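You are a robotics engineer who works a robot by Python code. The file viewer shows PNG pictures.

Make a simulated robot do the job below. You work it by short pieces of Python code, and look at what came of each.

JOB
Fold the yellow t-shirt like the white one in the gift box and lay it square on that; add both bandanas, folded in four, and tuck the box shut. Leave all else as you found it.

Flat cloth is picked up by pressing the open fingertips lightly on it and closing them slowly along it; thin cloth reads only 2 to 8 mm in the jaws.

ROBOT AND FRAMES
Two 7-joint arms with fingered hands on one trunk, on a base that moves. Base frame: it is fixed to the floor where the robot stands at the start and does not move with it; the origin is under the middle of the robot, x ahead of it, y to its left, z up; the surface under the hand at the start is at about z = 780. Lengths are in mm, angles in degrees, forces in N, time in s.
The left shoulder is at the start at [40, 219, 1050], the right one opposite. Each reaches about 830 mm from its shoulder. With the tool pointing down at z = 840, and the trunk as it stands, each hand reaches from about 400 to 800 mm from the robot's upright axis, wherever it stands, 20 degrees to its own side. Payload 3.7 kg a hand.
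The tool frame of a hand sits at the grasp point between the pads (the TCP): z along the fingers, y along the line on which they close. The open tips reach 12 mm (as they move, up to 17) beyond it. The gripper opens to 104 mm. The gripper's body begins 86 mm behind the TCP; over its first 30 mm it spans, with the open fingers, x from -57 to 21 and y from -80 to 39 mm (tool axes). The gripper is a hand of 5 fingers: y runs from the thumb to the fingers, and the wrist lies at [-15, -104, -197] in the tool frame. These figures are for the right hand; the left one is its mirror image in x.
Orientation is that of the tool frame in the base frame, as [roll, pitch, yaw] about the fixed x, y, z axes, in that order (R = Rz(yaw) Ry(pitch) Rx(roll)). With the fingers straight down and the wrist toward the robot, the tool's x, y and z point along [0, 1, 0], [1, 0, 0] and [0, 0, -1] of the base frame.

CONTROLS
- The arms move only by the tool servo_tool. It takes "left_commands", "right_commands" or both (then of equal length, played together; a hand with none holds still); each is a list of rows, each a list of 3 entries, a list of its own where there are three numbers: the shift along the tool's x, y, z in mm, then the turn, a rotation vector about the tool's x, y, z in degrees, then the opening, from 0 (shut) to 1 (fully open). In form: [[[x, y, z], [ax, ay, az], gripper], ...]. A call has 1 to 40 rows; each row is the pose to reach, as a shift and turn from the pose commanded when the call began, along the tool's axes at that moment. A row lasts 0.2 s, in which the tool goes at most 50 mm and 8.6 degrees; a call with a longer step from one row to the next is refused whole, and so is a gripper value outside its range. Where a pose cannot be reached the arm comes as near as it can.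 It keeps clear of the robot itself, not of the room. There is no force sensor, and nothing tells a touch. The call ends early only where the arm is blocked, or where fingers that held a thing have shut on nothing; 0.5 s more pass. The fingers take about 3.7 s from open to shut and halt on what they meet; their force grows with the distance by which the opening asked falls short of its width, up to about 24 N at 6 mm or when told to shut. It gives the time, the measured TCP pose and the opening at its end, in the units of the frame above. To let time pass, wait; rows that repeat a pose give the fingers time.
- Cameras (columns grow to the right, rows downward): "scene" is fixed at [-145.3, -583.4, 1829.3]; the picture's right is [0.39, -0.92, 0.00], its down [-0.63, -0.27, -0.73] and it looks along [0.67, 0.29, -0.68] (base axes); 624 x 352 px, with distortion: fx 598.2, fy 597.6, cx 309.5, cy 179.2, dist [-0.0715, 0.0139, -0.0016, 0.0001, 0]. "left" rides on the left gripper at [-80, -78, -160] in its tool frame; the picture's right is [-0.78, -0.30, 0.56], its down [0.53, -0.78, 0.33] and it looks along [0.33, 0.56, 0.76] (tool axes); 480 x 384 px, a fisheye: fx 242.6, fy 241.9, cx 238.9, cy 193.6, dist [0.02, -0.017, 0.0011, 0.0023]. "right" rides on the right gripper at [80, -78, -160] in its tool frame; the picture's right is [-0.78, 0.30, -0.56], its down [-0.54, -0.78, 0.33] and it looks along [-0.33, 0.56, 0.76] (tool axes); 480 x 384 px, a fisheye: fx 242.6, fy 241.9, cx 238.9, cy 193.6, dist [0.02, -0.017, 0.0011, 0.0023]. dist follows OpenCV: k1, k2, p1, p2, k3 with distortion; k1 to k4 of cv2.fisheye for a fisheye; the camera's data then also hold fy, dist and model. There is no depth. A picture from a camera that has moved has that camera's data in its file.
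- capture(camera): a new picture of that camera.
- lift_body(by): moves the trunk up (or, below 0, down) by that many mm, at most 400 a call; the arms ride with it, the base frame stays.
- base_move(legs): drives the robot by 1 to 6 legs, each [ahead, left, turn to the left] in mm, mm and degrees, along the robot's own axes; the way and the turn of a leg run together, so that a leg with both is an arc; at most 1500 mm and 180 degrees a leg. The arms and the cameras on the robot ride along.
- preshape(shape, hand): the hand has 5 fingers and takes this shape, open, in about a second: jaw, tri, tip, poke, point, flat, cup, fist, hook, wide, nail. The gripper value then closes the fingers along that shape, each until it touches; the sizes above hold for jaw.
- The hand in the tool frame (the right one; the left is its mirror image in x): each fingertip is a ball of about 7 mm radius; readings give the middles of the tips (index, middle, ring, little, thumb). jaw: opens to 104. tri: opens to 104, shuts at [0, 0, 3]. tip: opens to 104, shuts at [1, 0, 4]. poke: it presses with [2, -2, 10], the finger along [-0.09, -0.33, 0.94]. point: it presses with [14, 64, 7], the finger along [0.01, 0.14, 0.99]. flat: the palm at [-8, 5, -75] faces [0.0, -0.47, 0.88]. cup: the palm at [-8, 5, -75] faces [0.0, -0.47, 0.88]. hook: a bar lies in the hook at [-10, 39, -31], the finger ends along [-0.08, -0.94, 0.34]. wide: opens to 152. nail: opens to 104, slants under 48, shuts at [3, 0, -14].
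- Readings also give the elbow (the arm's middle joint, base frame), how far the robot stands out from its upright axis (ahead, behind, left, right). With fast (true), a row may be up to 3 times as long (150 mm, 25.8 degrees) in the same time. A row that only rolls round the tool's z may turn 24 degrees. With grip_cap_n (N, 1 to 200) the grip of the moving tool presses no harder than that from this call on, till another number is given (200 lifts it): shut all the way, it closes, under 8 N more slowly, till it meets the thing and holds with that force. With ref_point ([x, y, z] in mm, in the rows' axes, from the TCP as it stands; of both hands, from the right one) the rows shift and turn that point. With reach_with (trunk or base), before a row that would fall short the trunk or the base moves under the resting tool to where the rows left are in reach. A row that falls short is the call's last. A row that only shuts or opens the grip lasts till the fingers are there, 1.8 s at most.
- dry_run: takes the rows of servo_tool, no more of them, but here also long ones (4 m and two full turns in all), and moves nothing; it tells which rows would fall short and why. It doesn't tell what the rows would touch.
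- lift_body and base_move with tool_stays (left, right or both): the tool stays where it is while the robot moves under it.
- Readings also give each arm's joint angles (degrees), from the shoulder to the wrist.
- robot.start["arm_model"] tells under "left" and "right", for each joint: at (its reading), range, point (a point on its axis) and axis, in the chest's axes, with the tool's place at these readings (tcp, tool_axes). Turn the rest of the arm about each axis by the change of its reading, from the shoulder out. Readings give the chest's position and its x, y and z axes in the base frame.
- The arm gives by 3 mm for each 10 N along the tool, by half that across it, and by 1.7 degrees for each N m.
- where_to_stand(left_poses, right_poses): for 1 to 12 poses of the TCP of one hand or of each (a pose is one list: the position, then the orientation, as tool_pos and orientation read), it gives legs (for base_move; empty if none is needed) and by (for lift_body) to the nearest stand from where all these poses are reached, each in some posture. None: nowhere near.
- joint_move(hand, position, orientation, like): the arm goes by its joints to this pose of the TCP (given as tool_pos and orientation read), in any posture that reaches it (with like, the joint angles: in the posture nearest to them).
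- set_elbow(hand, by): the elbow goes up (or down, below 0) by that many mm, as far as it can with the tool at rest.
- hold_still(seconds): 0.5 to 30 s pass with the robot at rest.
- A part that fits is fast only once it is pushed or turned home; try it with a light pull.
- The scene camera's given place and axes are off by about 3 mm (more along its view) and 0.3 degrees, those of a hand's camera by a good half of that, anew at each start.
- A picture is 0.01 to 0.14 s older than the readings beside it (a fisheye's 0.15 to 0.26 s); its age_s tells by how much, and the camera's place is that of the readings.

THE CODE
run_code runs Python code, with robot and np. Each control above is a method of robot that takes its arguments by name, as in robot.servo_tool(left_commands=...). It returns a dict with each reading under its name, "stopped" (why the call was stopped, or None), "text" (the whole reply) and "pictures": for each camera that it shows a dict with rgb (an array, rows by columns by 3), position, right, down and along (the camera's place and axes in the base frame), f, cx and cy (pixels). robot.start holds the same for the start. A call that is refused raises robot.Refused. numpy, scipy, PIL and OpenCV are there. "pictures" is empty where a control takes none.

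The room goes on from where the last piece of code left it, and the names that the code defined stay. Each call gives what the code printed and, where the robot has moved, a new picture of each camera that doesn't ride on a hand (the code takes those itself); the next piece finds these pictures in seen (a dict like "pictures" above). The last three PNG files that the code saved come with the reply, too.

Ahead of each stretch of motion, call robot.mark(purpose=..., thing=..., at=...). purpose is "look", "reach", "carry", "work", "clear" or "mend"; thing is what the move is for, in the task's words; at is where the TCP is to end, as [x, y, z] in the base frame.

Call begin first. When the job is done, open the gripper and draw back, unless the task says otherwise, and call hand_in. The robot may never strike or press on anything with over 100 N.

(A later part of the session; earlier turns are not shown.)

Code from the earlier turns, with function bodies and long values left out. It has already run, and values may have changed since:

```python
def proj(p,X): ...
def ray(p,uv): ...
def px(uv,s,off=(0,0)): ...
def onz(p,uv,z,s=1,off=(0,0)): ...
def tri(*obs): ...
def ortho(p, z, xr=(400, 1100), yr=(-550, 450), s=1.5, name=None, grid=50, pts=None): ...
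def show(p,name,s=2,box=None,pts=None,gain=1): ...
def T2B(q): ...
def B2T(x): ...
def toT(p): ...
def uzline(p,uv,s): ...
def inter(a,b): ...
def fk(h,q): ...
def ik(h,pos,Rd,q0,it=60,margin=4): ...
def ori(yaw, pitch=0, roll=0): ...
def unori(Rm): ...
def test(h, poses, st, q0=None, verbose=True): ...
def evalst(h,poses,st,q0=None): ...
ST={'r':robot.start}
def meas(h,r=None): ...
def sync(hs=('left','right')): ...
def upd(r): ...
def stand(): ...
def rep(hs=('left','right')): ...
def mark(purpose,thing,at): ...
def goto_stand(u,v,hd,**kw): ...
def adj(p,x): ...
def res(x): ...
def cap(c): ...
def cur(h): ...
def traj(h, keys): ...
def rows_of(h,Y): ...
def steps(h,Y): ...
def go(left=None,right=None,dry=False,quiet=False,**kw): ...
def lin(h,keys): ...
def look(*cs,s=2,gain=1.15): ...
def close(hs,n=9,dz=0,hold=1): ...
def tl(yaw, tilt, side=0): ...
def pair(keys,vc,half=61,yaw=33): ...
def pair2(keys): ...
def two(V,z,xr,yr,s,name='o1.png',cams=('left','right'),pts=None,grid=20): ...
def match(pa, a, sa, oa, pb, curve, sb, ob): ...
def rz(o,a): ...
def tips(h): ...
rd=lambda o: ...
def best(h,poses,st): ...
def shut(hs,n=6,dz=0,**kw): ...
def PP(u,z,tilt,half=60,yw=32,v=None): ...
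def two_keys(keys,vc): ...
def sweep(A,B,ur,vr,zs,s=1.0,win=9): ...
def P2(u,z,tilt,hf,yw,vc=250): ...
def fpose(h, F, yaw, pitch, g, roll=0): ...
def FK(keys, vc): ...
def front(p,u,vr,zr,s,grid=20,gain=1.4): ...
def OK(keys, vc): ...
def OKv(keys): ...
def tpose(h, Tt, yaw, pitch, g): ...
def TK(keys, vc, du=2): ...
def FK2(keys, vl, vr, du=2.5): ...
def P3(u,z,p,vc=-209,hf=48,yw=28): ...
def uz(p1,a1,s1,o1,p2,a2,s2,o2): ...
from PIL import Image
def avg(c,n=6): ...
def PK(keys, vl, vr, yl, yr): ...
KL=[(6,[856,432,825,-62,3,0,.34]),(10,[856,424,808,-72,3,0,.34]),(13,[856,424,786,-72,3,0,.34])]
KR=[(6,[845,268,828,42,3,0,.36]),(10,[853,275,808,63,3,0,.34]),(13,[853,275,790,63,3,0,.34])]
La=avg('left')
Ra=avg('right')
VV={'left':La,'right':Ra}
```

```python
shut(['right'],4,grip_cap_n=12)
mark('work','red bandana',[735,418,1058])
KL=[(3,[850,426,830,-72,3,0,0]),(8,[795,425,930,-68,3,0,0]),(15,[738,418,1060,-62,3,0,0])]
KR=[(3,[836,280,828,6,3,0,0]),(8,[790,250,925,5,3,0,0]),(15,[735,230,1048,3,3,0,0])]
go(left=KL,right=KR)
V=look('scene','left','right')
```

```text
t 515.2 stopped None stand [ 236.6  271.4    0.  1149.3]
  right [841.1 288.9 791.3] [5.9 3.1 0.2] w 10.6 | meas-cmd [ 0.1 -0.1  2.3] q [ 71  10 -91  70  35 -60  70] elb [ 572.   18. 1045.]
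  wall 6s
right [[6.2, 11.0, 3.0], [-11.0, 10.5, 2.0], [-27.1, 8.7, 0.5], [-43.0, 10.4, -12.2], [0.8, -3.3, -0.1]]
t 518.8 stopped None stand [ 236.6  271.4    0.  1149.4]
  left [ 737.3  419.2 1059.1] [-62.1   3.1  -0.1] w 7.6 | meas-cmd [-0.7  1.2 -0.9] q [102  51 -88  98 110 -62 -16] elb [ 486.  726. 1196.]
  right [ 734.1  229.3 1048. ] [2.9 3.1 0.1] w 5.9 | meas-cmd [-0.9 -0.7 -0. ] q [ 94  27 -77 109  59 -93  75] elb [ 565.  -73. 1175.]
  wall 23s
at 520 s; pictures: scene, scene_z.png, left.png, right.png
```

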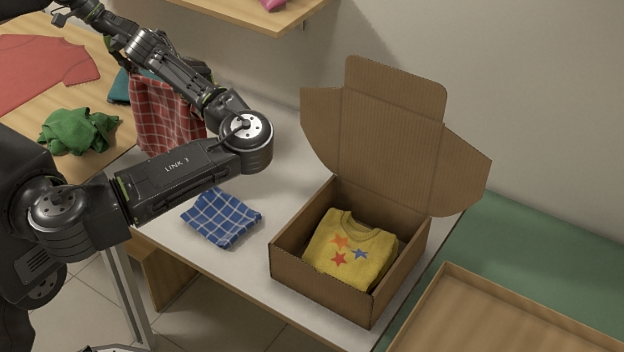

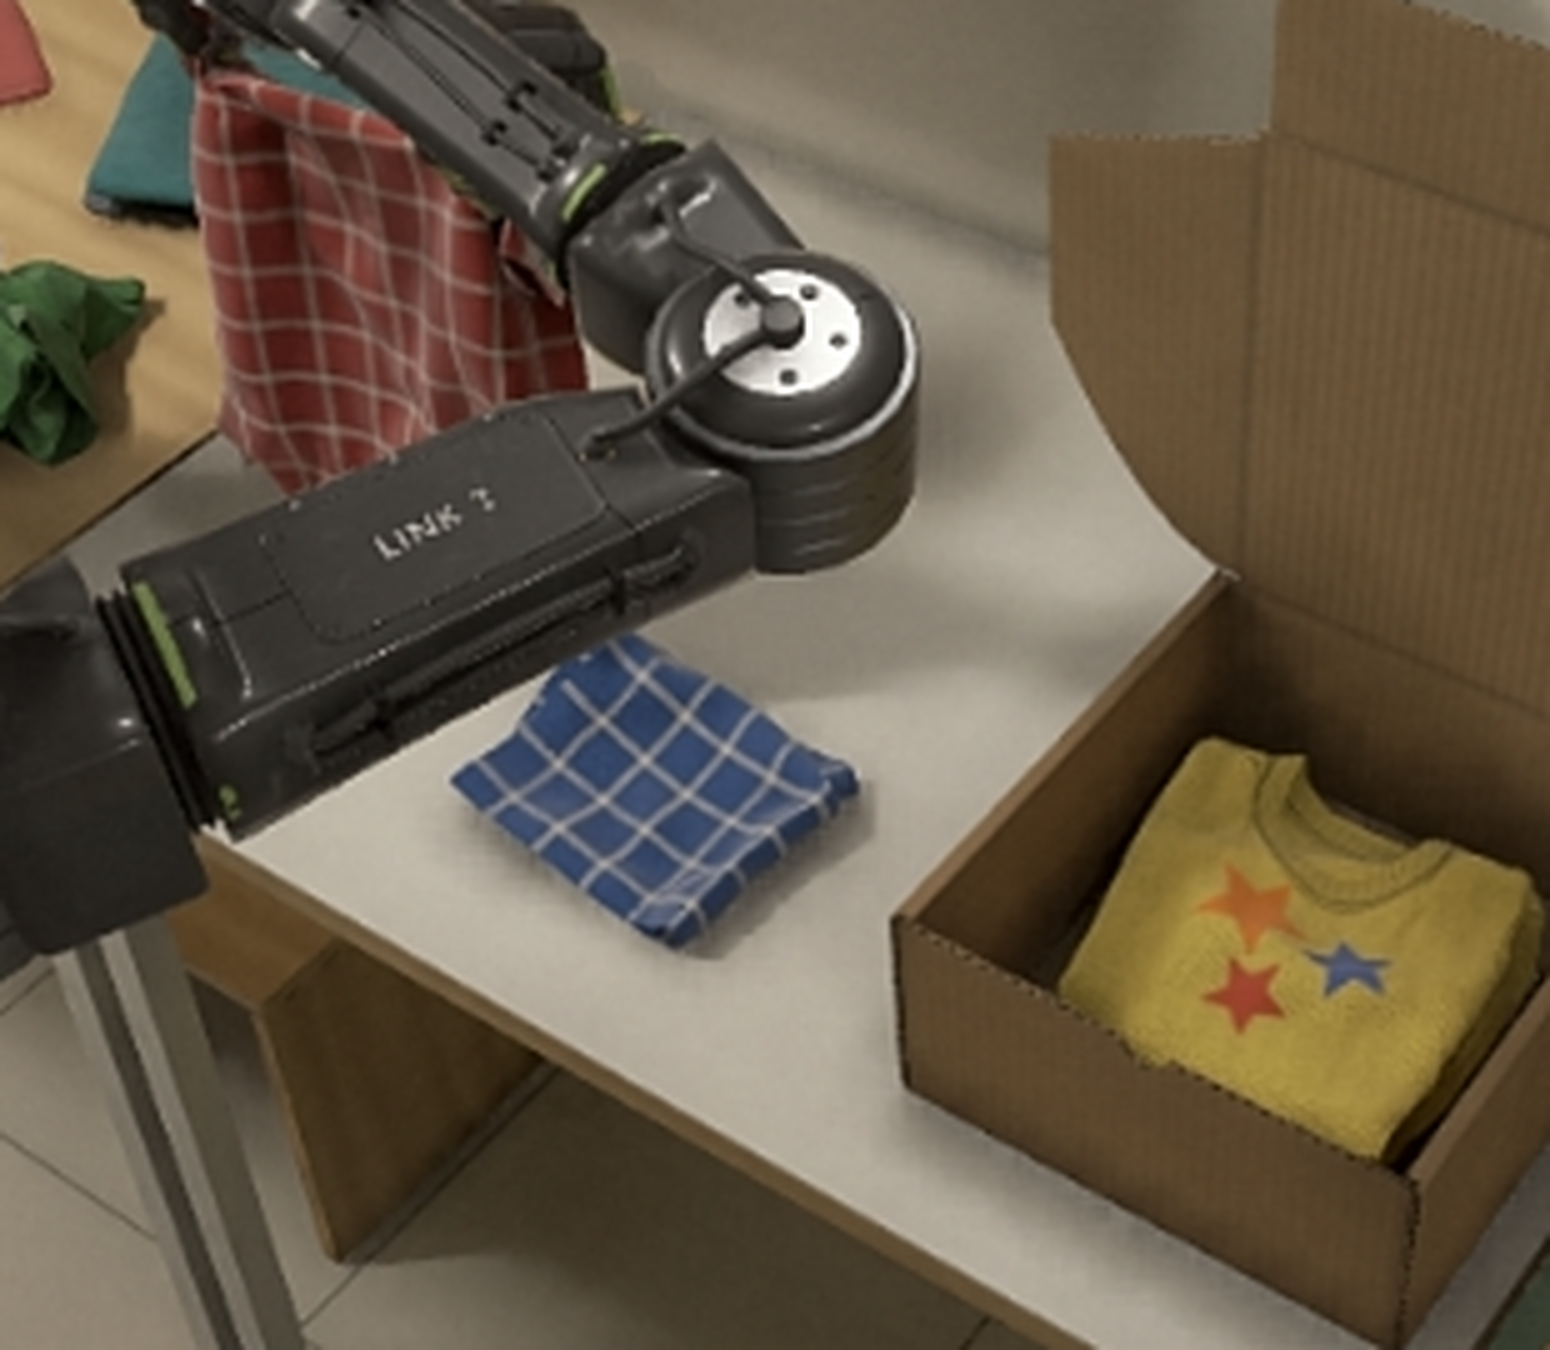

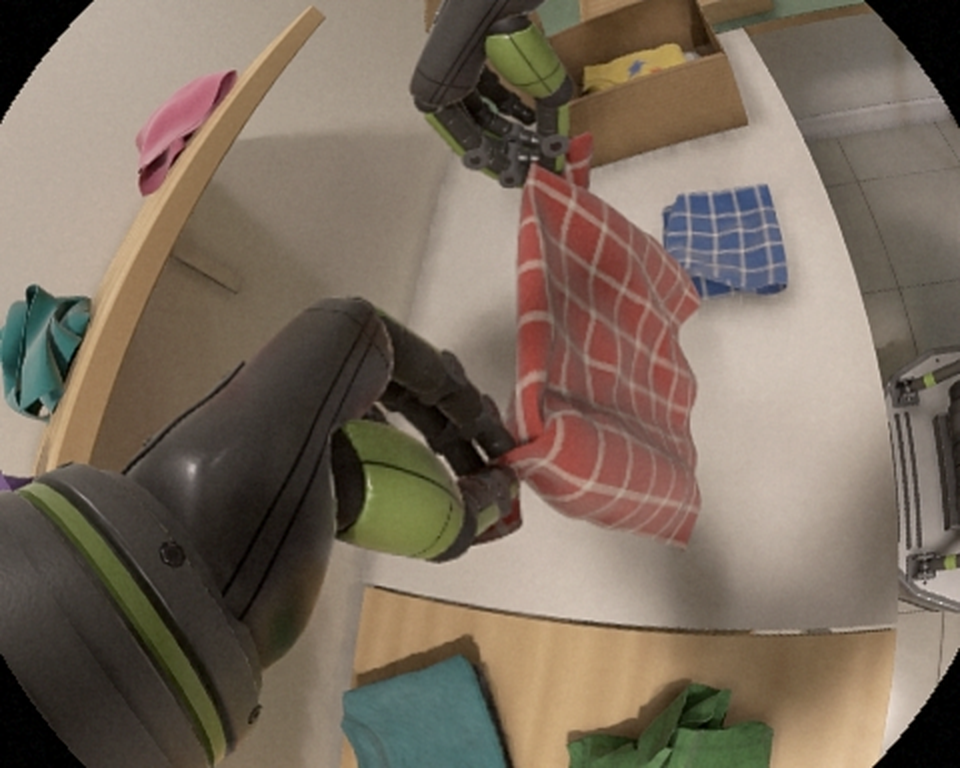

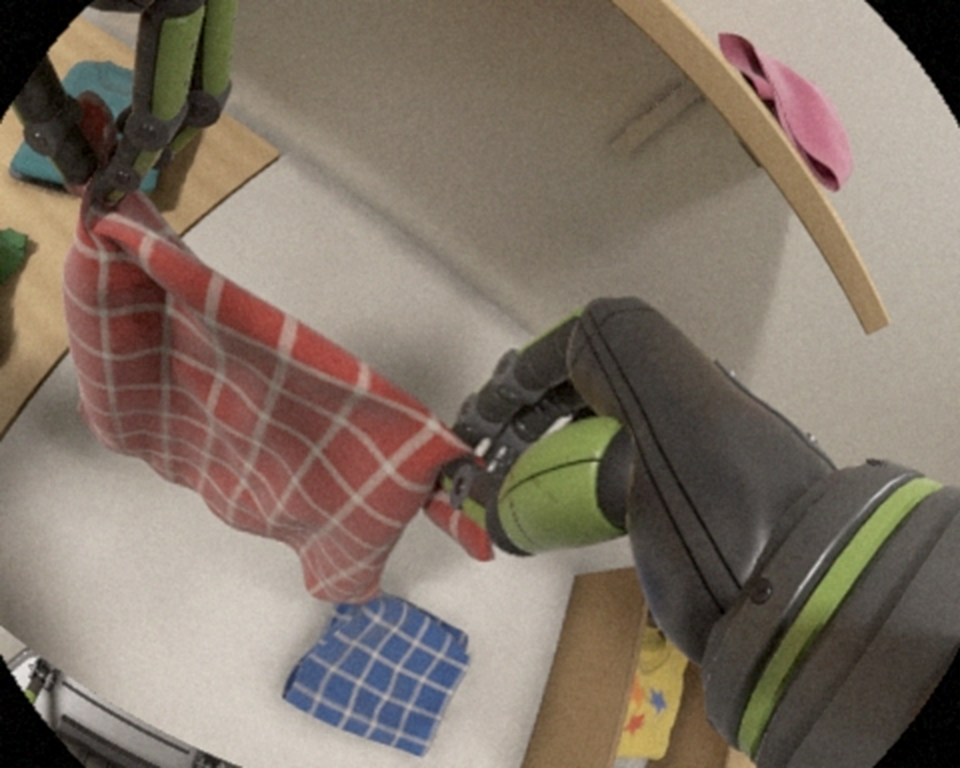

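```python
La=avg('left'); Ra=avg('right'); Sa=avg('scene')
show(La,'a.png',s=7,box=(230,55,410,290),gain=1.5)
show(Ra,'b.png',s=7,box=(20,80,265,384),gain=1.5)
ims=[front(p,728,(150,500),(760,1100),1.6) for p in (Sa,La,Ra)]
Image.fromarray(np.hstack(ims)).save('c.png')
print('B',tri((La,(687,547),2),(Ra,(78,405),2)))
```

```text
B (array([702.5, 427.8, 860.1]), [4.6, 4.6])
at 520 s; pictures: a.png, c.png
```

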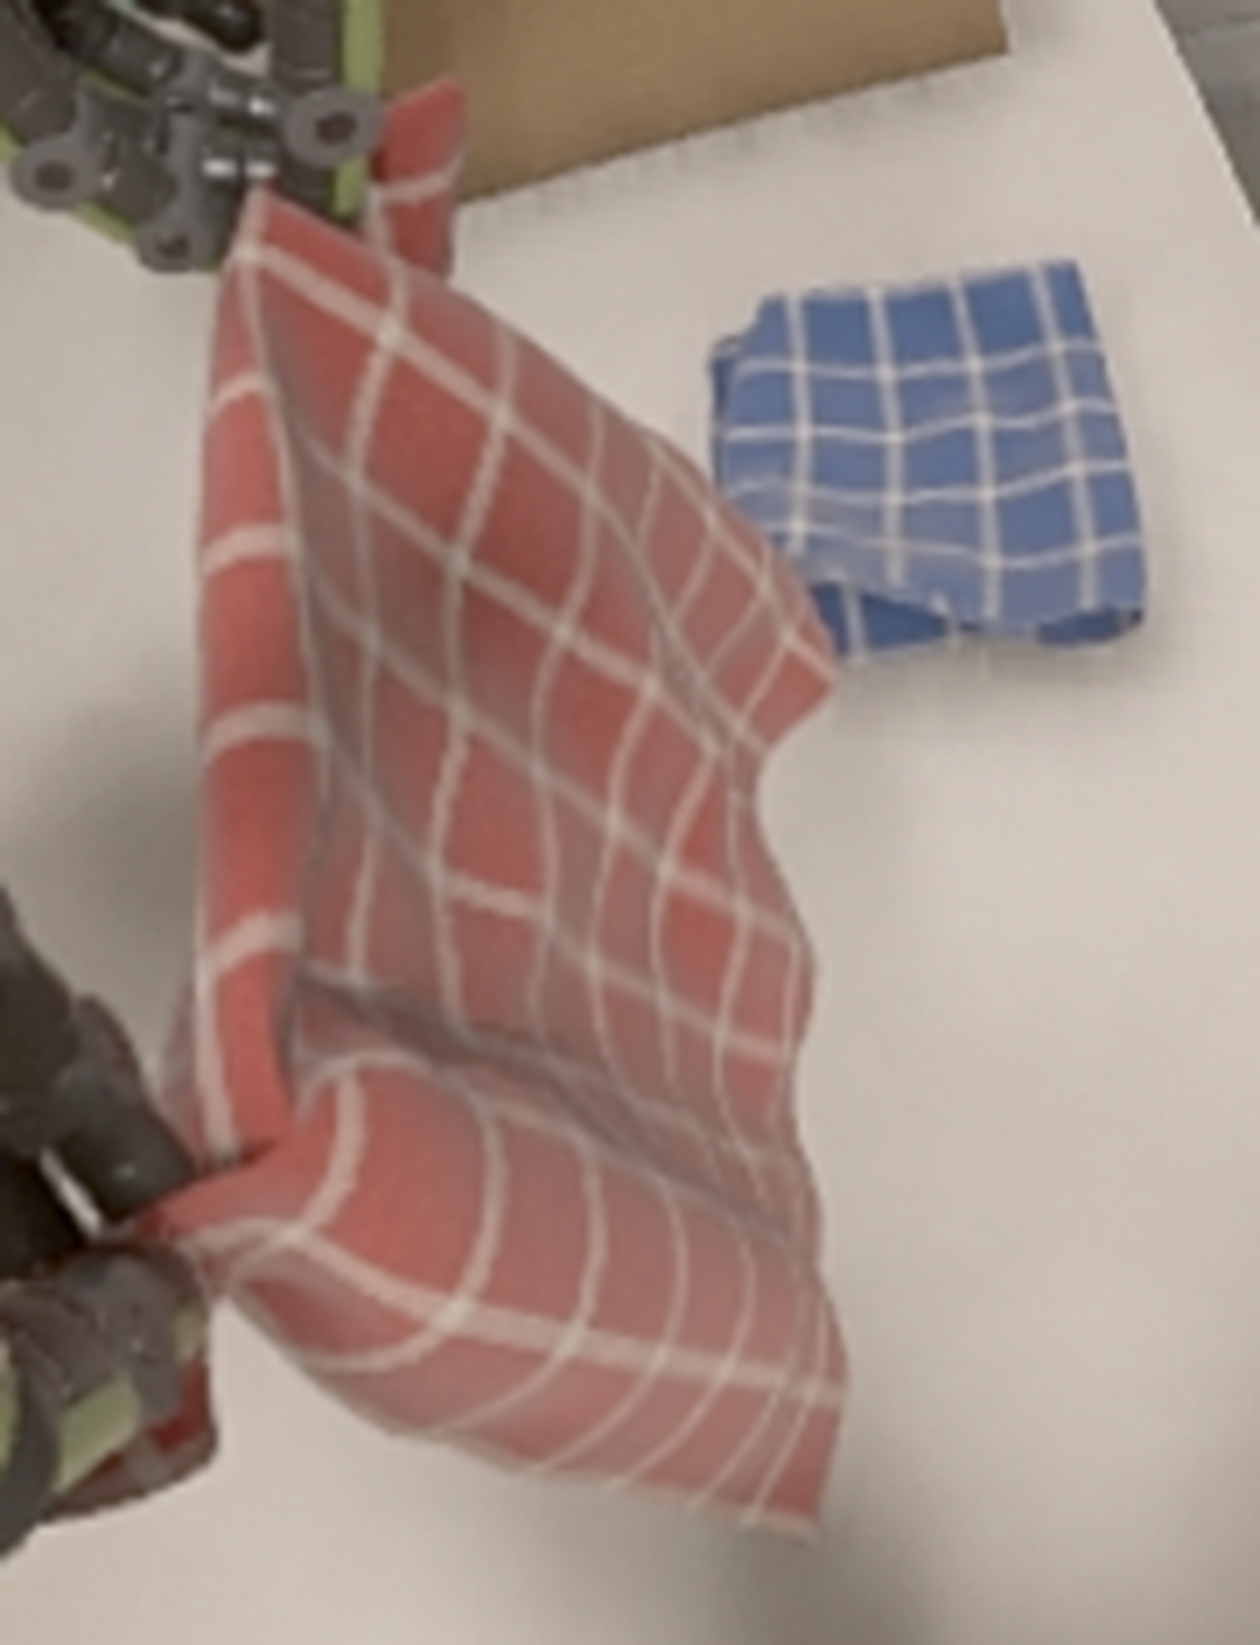

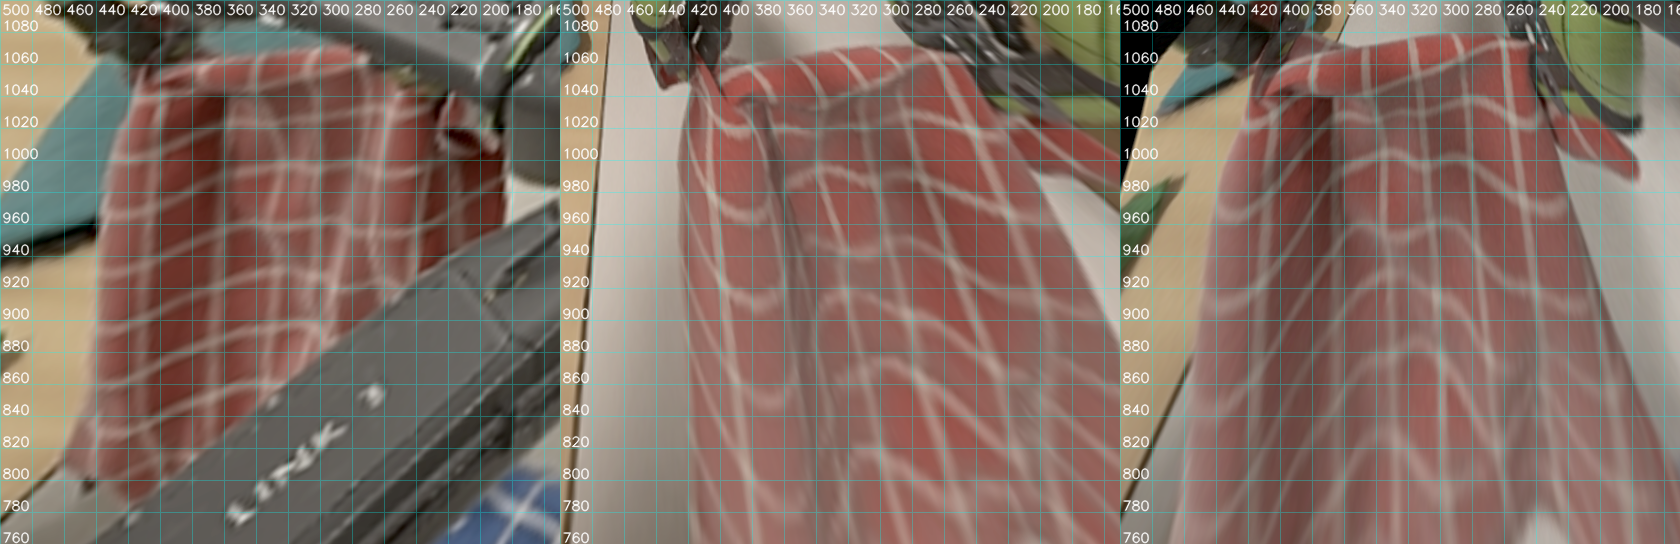

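```python
show(Sa,'a.png',s=12,box=(115,60,225,175),gain=1.5)
show(Ra,'b.png',s=7,box=(20,130,265,345),gain=1.5)
print('B',tri((La,(815,1535),7,(230,55)),(Sa,(133.5,145),1)))
print('bulge',tri((La,(835,680),7,(230,55)),(Ra,(312,595),2)))
```

```text
B (array([698.2, 426.6, 845.8]), [2.0, 2.0])
bulge (array([690.8, 210.9, 831. ]), [2.4, 2.4])
at 520 s; pictures: a.png, b.png
```

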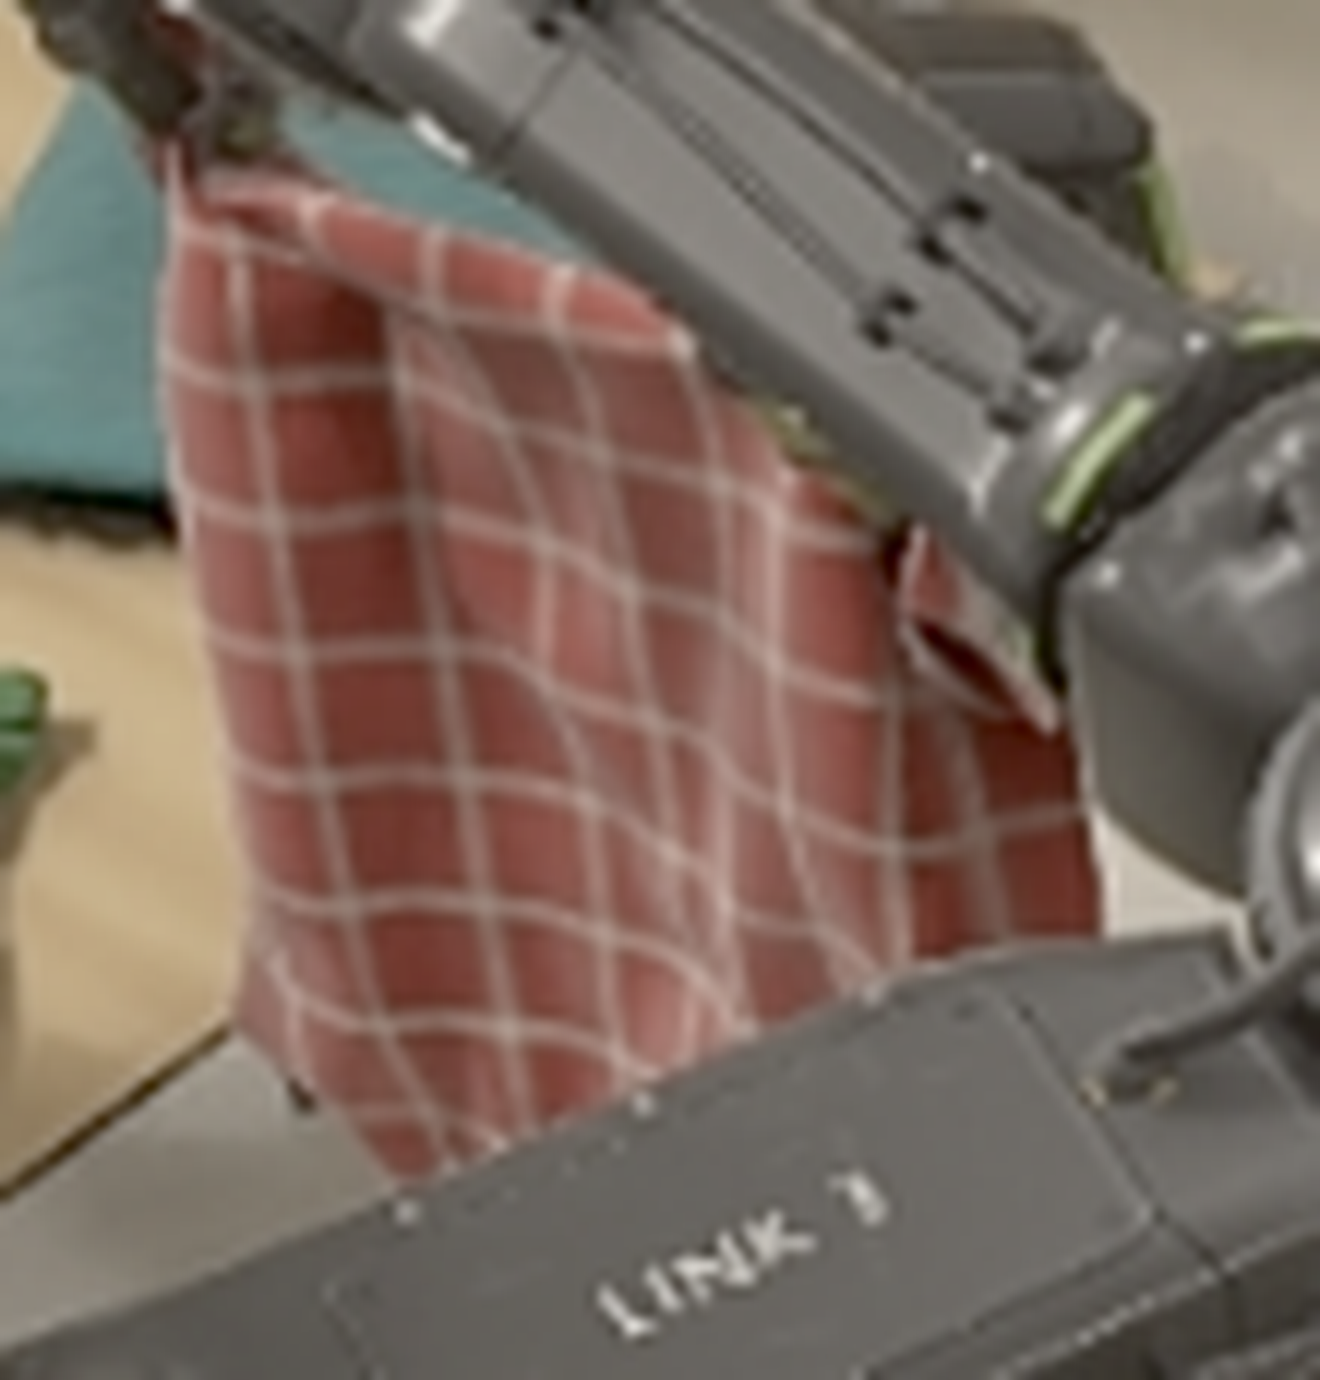

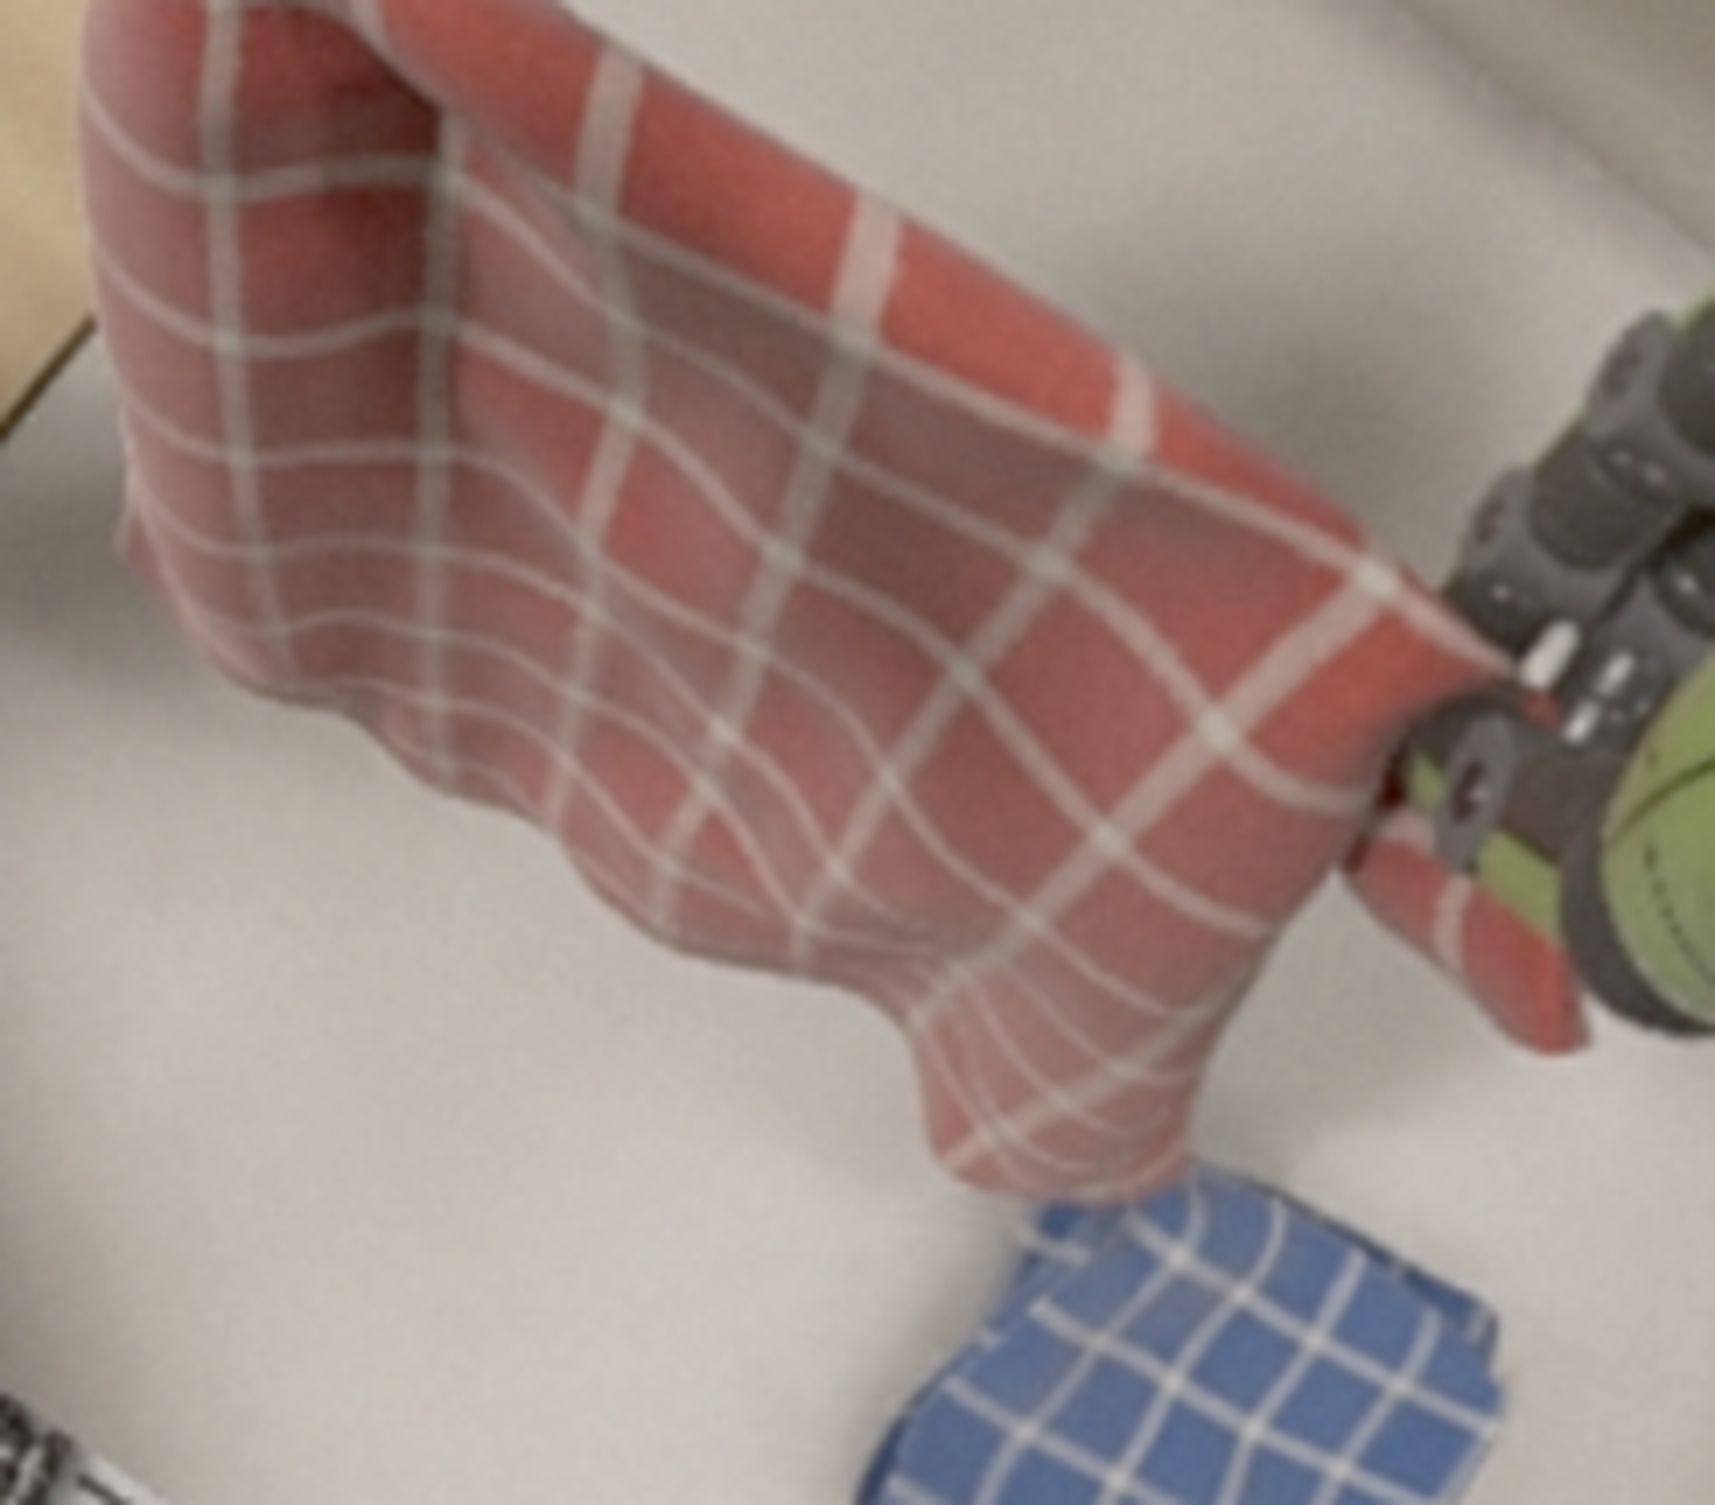

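```python
mark('work','red bandana',[500,446,797])
goto_stand(140,295,0,tool_stays='both'); rep()
KL=[(3,[762,432,1018,-62,3,0,0]),(5,[760,442,997,-62,3,0,0]),(8,[722,447,978,-62,3,0,0]),(11,[670,447,952,-60,3,0,0]),(15,[600,446,893,-58,3,0,0]),(19,[535,446,826,-56,3,0,0]),(22,[500,446,796,-56,3,0,0])]
KR=[(3,[760,244,1015,3,3,0,0]),(5,[758,254,996,3,3,0,0]),(8,[720,259,978,3,4,0,0]),(11,[668,259,952,3,6,0,0]),(15,[598,258,893,3,8,0,0]),(19,[533,258,826,3,10,0,0]),(22,[498,258,797,3,10,0,0])]
r=go(left=KL,right=KR,dry=True)
```

```text
t 523.2 stopped None stand [1.396e+02 2.994e+02 3.000e-01 1.149e+03]
  left [ 740.4  418.4 1058.2] [-61.8   3.    0.1] w 7.6 | meas-cmd [0. 0. 0.] q [100  34 -87  70 112 -65 -28] elb [ 450.  678. 1196.]
  right [ 737.5  229.3 1046.8] [ 2.9  3.  -0.1] w 5.6 | meas-cmd [0. 0. 0.] q [ 93  25 -77  88  57 -83  58] elb [ 476.  -37. 1168.]
{'left': (np.float64(24.9), np.float64(0.8)), 'right': (np.float64(25.0), np.float64(0.7))}
every row is in reach
left fingertips at the last pose, as now bent (base frame): [[571.0, 336.0, 794.0], [586.0, 342.0, 794.0], [600.0, 353.0, 796.0], [615.0, 358.0, 808.0], [570.0, 351.0, 795.0]]
right fingertips at the last pose, as now bent (base frame): [[548.0, 168.0, 795.0], [542.0, 152.0, 797.0], [538.0, 136.0, 799.0], [535.0, 120.0, 811.0], [534.0, 165.0, 796.0]]
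at 523 s; pictures: scene
```

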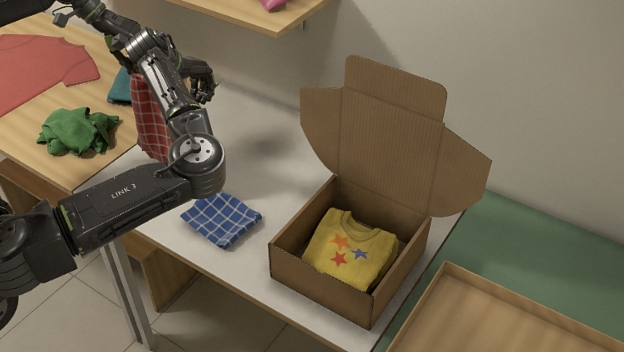

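```python
go(left=KL[:5],right=KR[:5])
V=look('scene','left','right')
two(V,783,(540,800),(120,500),2.2,name='o1.png',grid=20)
```

```text
t 527.0 stopped None stand [1.3970e+02 2.9950e+02 3.0000e-01 1.1491e+03]
  left [599.1 446.3 893.1] [-58.2   2.8  -0.2] w 7.6 | meas-cmd [-0.9  0.3  0.1] q [ 85  58 -96 112  88 -42  -6] elb [ 365.  774. 1133.]
  right [597.6 258.1 893.3] [2.8 8.  0.1] w 5.6 | meas-cmd [-0.4  0.1  0.3] q [ 75  29 -90 121  30 -90  89] elb [ 458.  -57. 1077.]
  wall 17s
at 527 s; pictures: scene, left.png, right.png, o1.png
```

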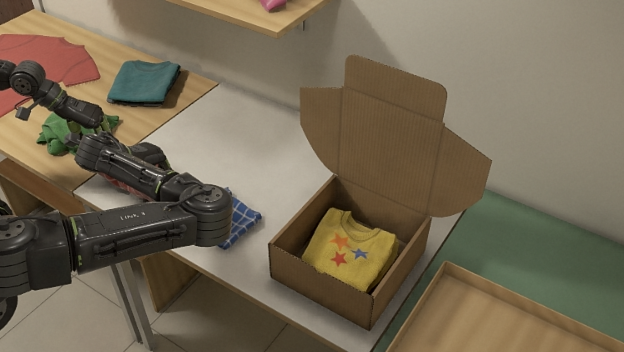

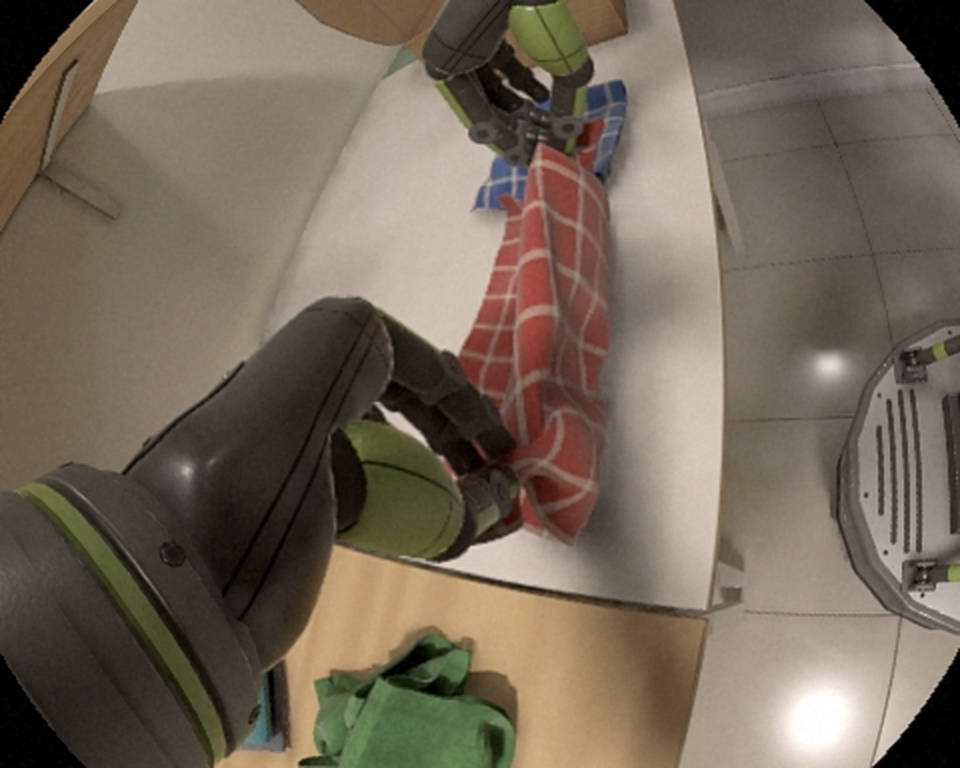

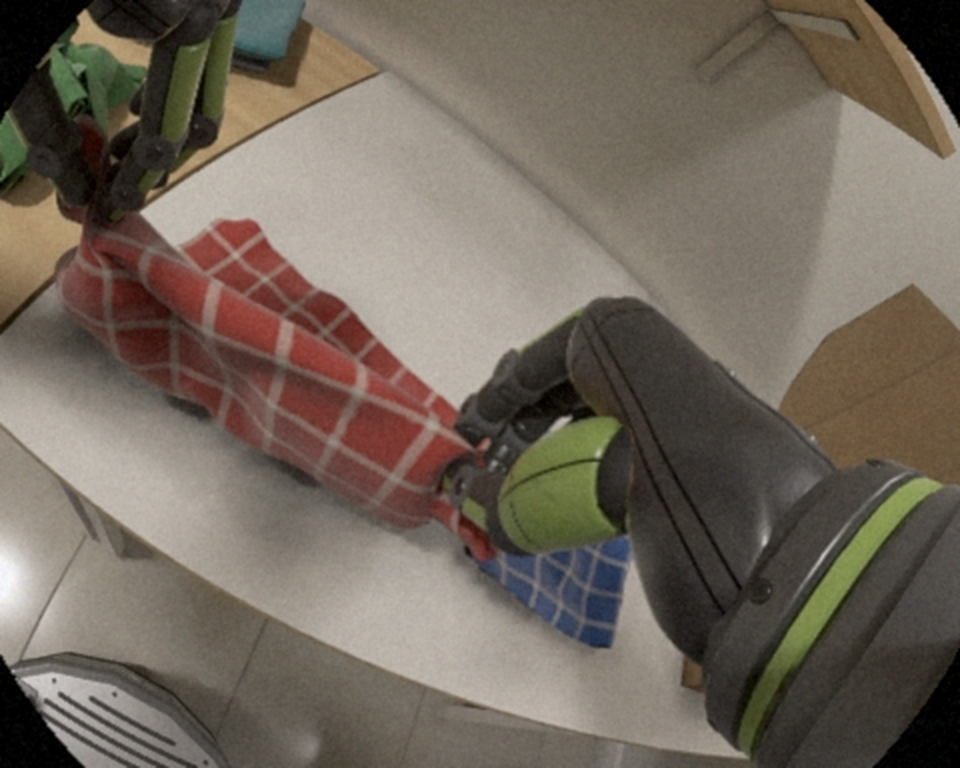

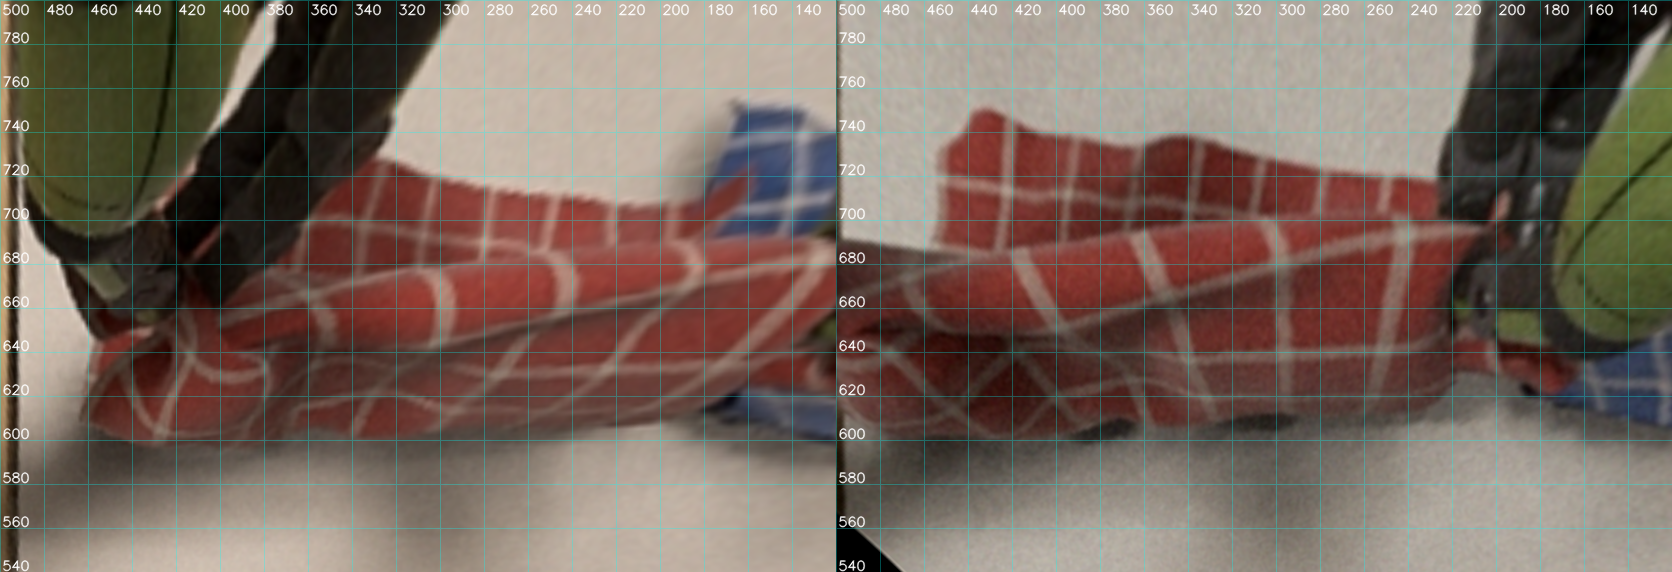

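```python
KL2=[(4,[535,448,828,-56,3,0,0]),(7,[505,448,797,-56,3,0,0]),(10,[503,452,797,-56,3,0,.35]),(13,[510,452,845,-45,3,0,.4]),(17,[560,445,885,-20,3,0,.4])]
KR2=[(4,[533,259,826,3,10,0,0]),(7,[498,259,798,3,10,0,0]),(10,[496,258,798,3,10,0,.35]),(13,[505,250,845,5,7,0,.4]),(17,[560,225,885,15,3,0,.4])]
go(left=KL2,right=KR2)
V=look('scene','left','right')
two(V,783,(480,780),(120,500),2.2,name='o1.png',grid=20)
```

```text
t 531.0 stopped None stand [1.3960e+02 2.9940e+02 3.0000e-01 1.1495e+03]
  left [558.8 444.3 885.6] [-19.9   3.1   0.1] w 40.9 | meas-cmd [-1.2 -0.7  0.6] q [ 75  58 -89 132  40 -66  64] elb [ 360.  774. 1101.]
  right [559.  225.3 885.8] [15.1  3.1  0.1] w 40.3 | meas-cmd [-1.   0.3  0.8] q [ 76  40 -91 129  36 -79  79] elb [ 428. -112. 1089.]
  wall 14s
at 532 s; pictures: scene, left.png, right.png, o1.png
```

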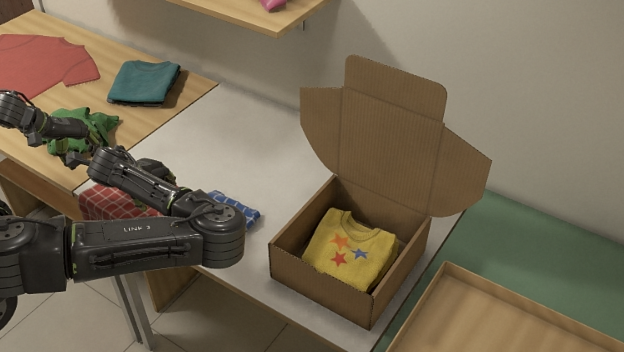

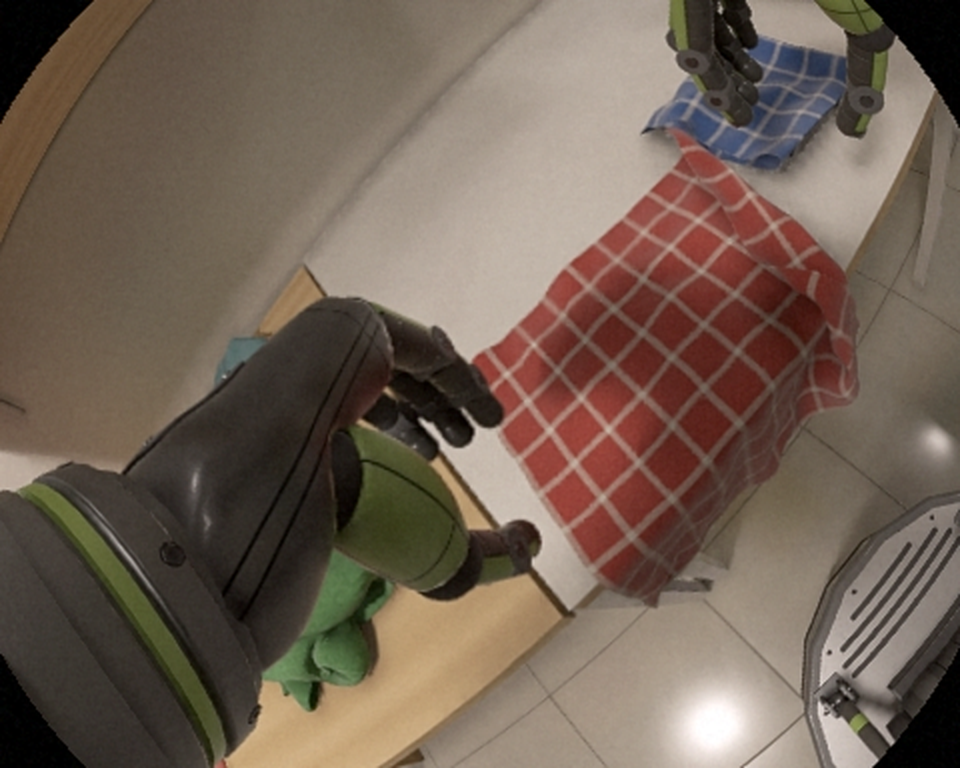

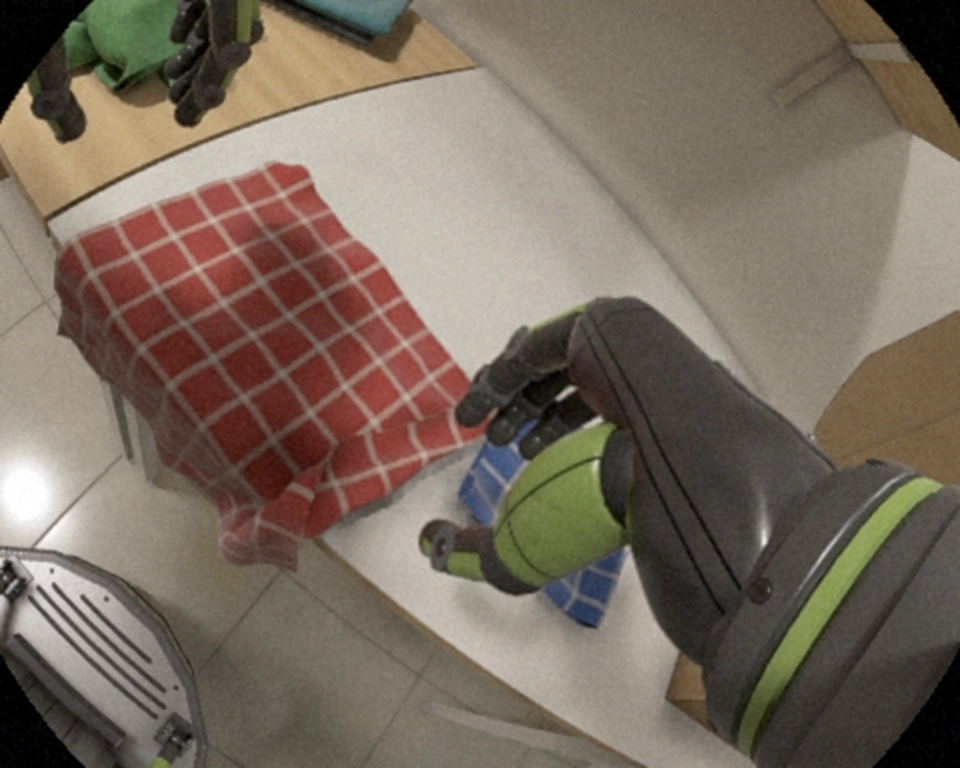

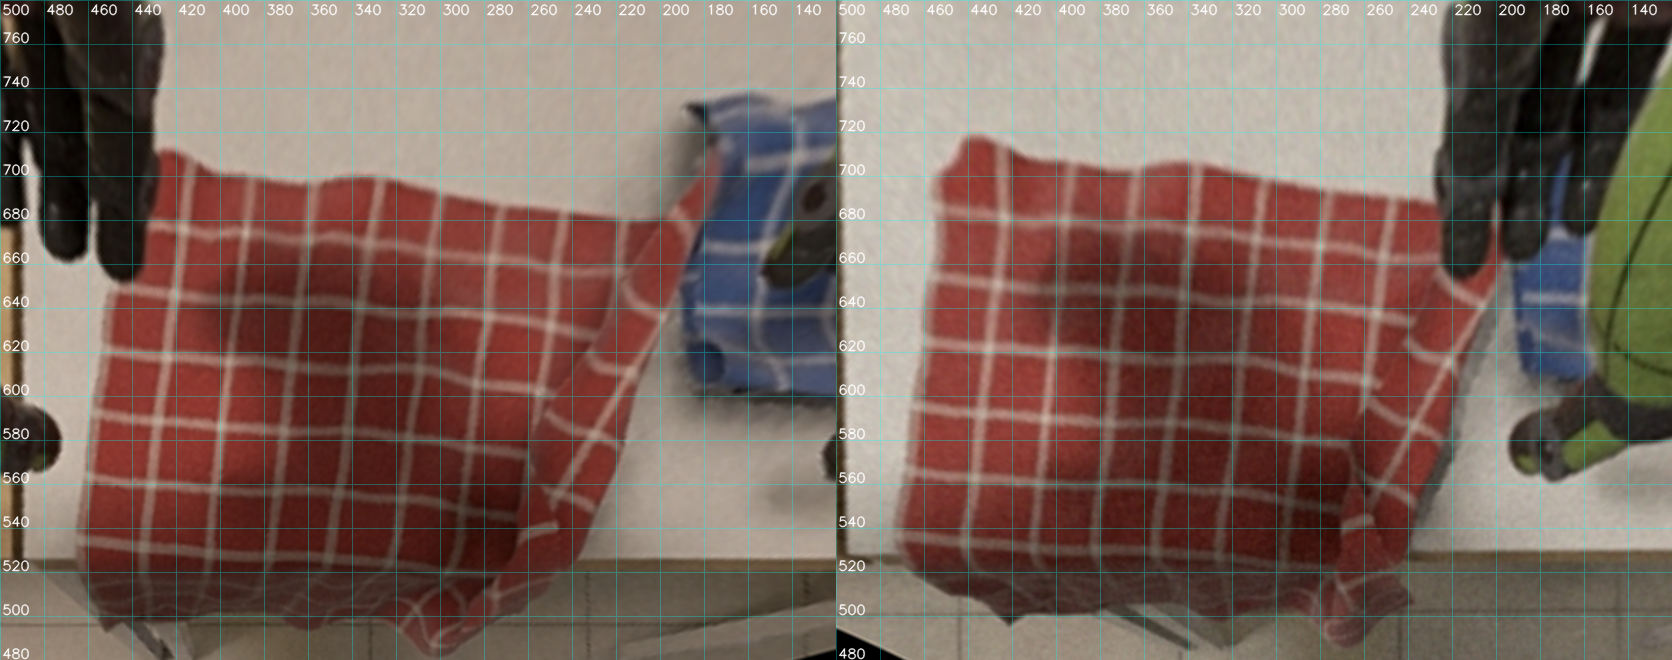

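```python
La=avg('left'); Ra=avg('right'); Sa=avg('scene')
show(La,'a.png',s=9,box=(310,40,450,230),gain=1.6)
show(Ra,'b.png',s=10,box=(90,170,260,300),gain=1.7)
```

```text
at 532 s; pictures: a.png, b.png
```

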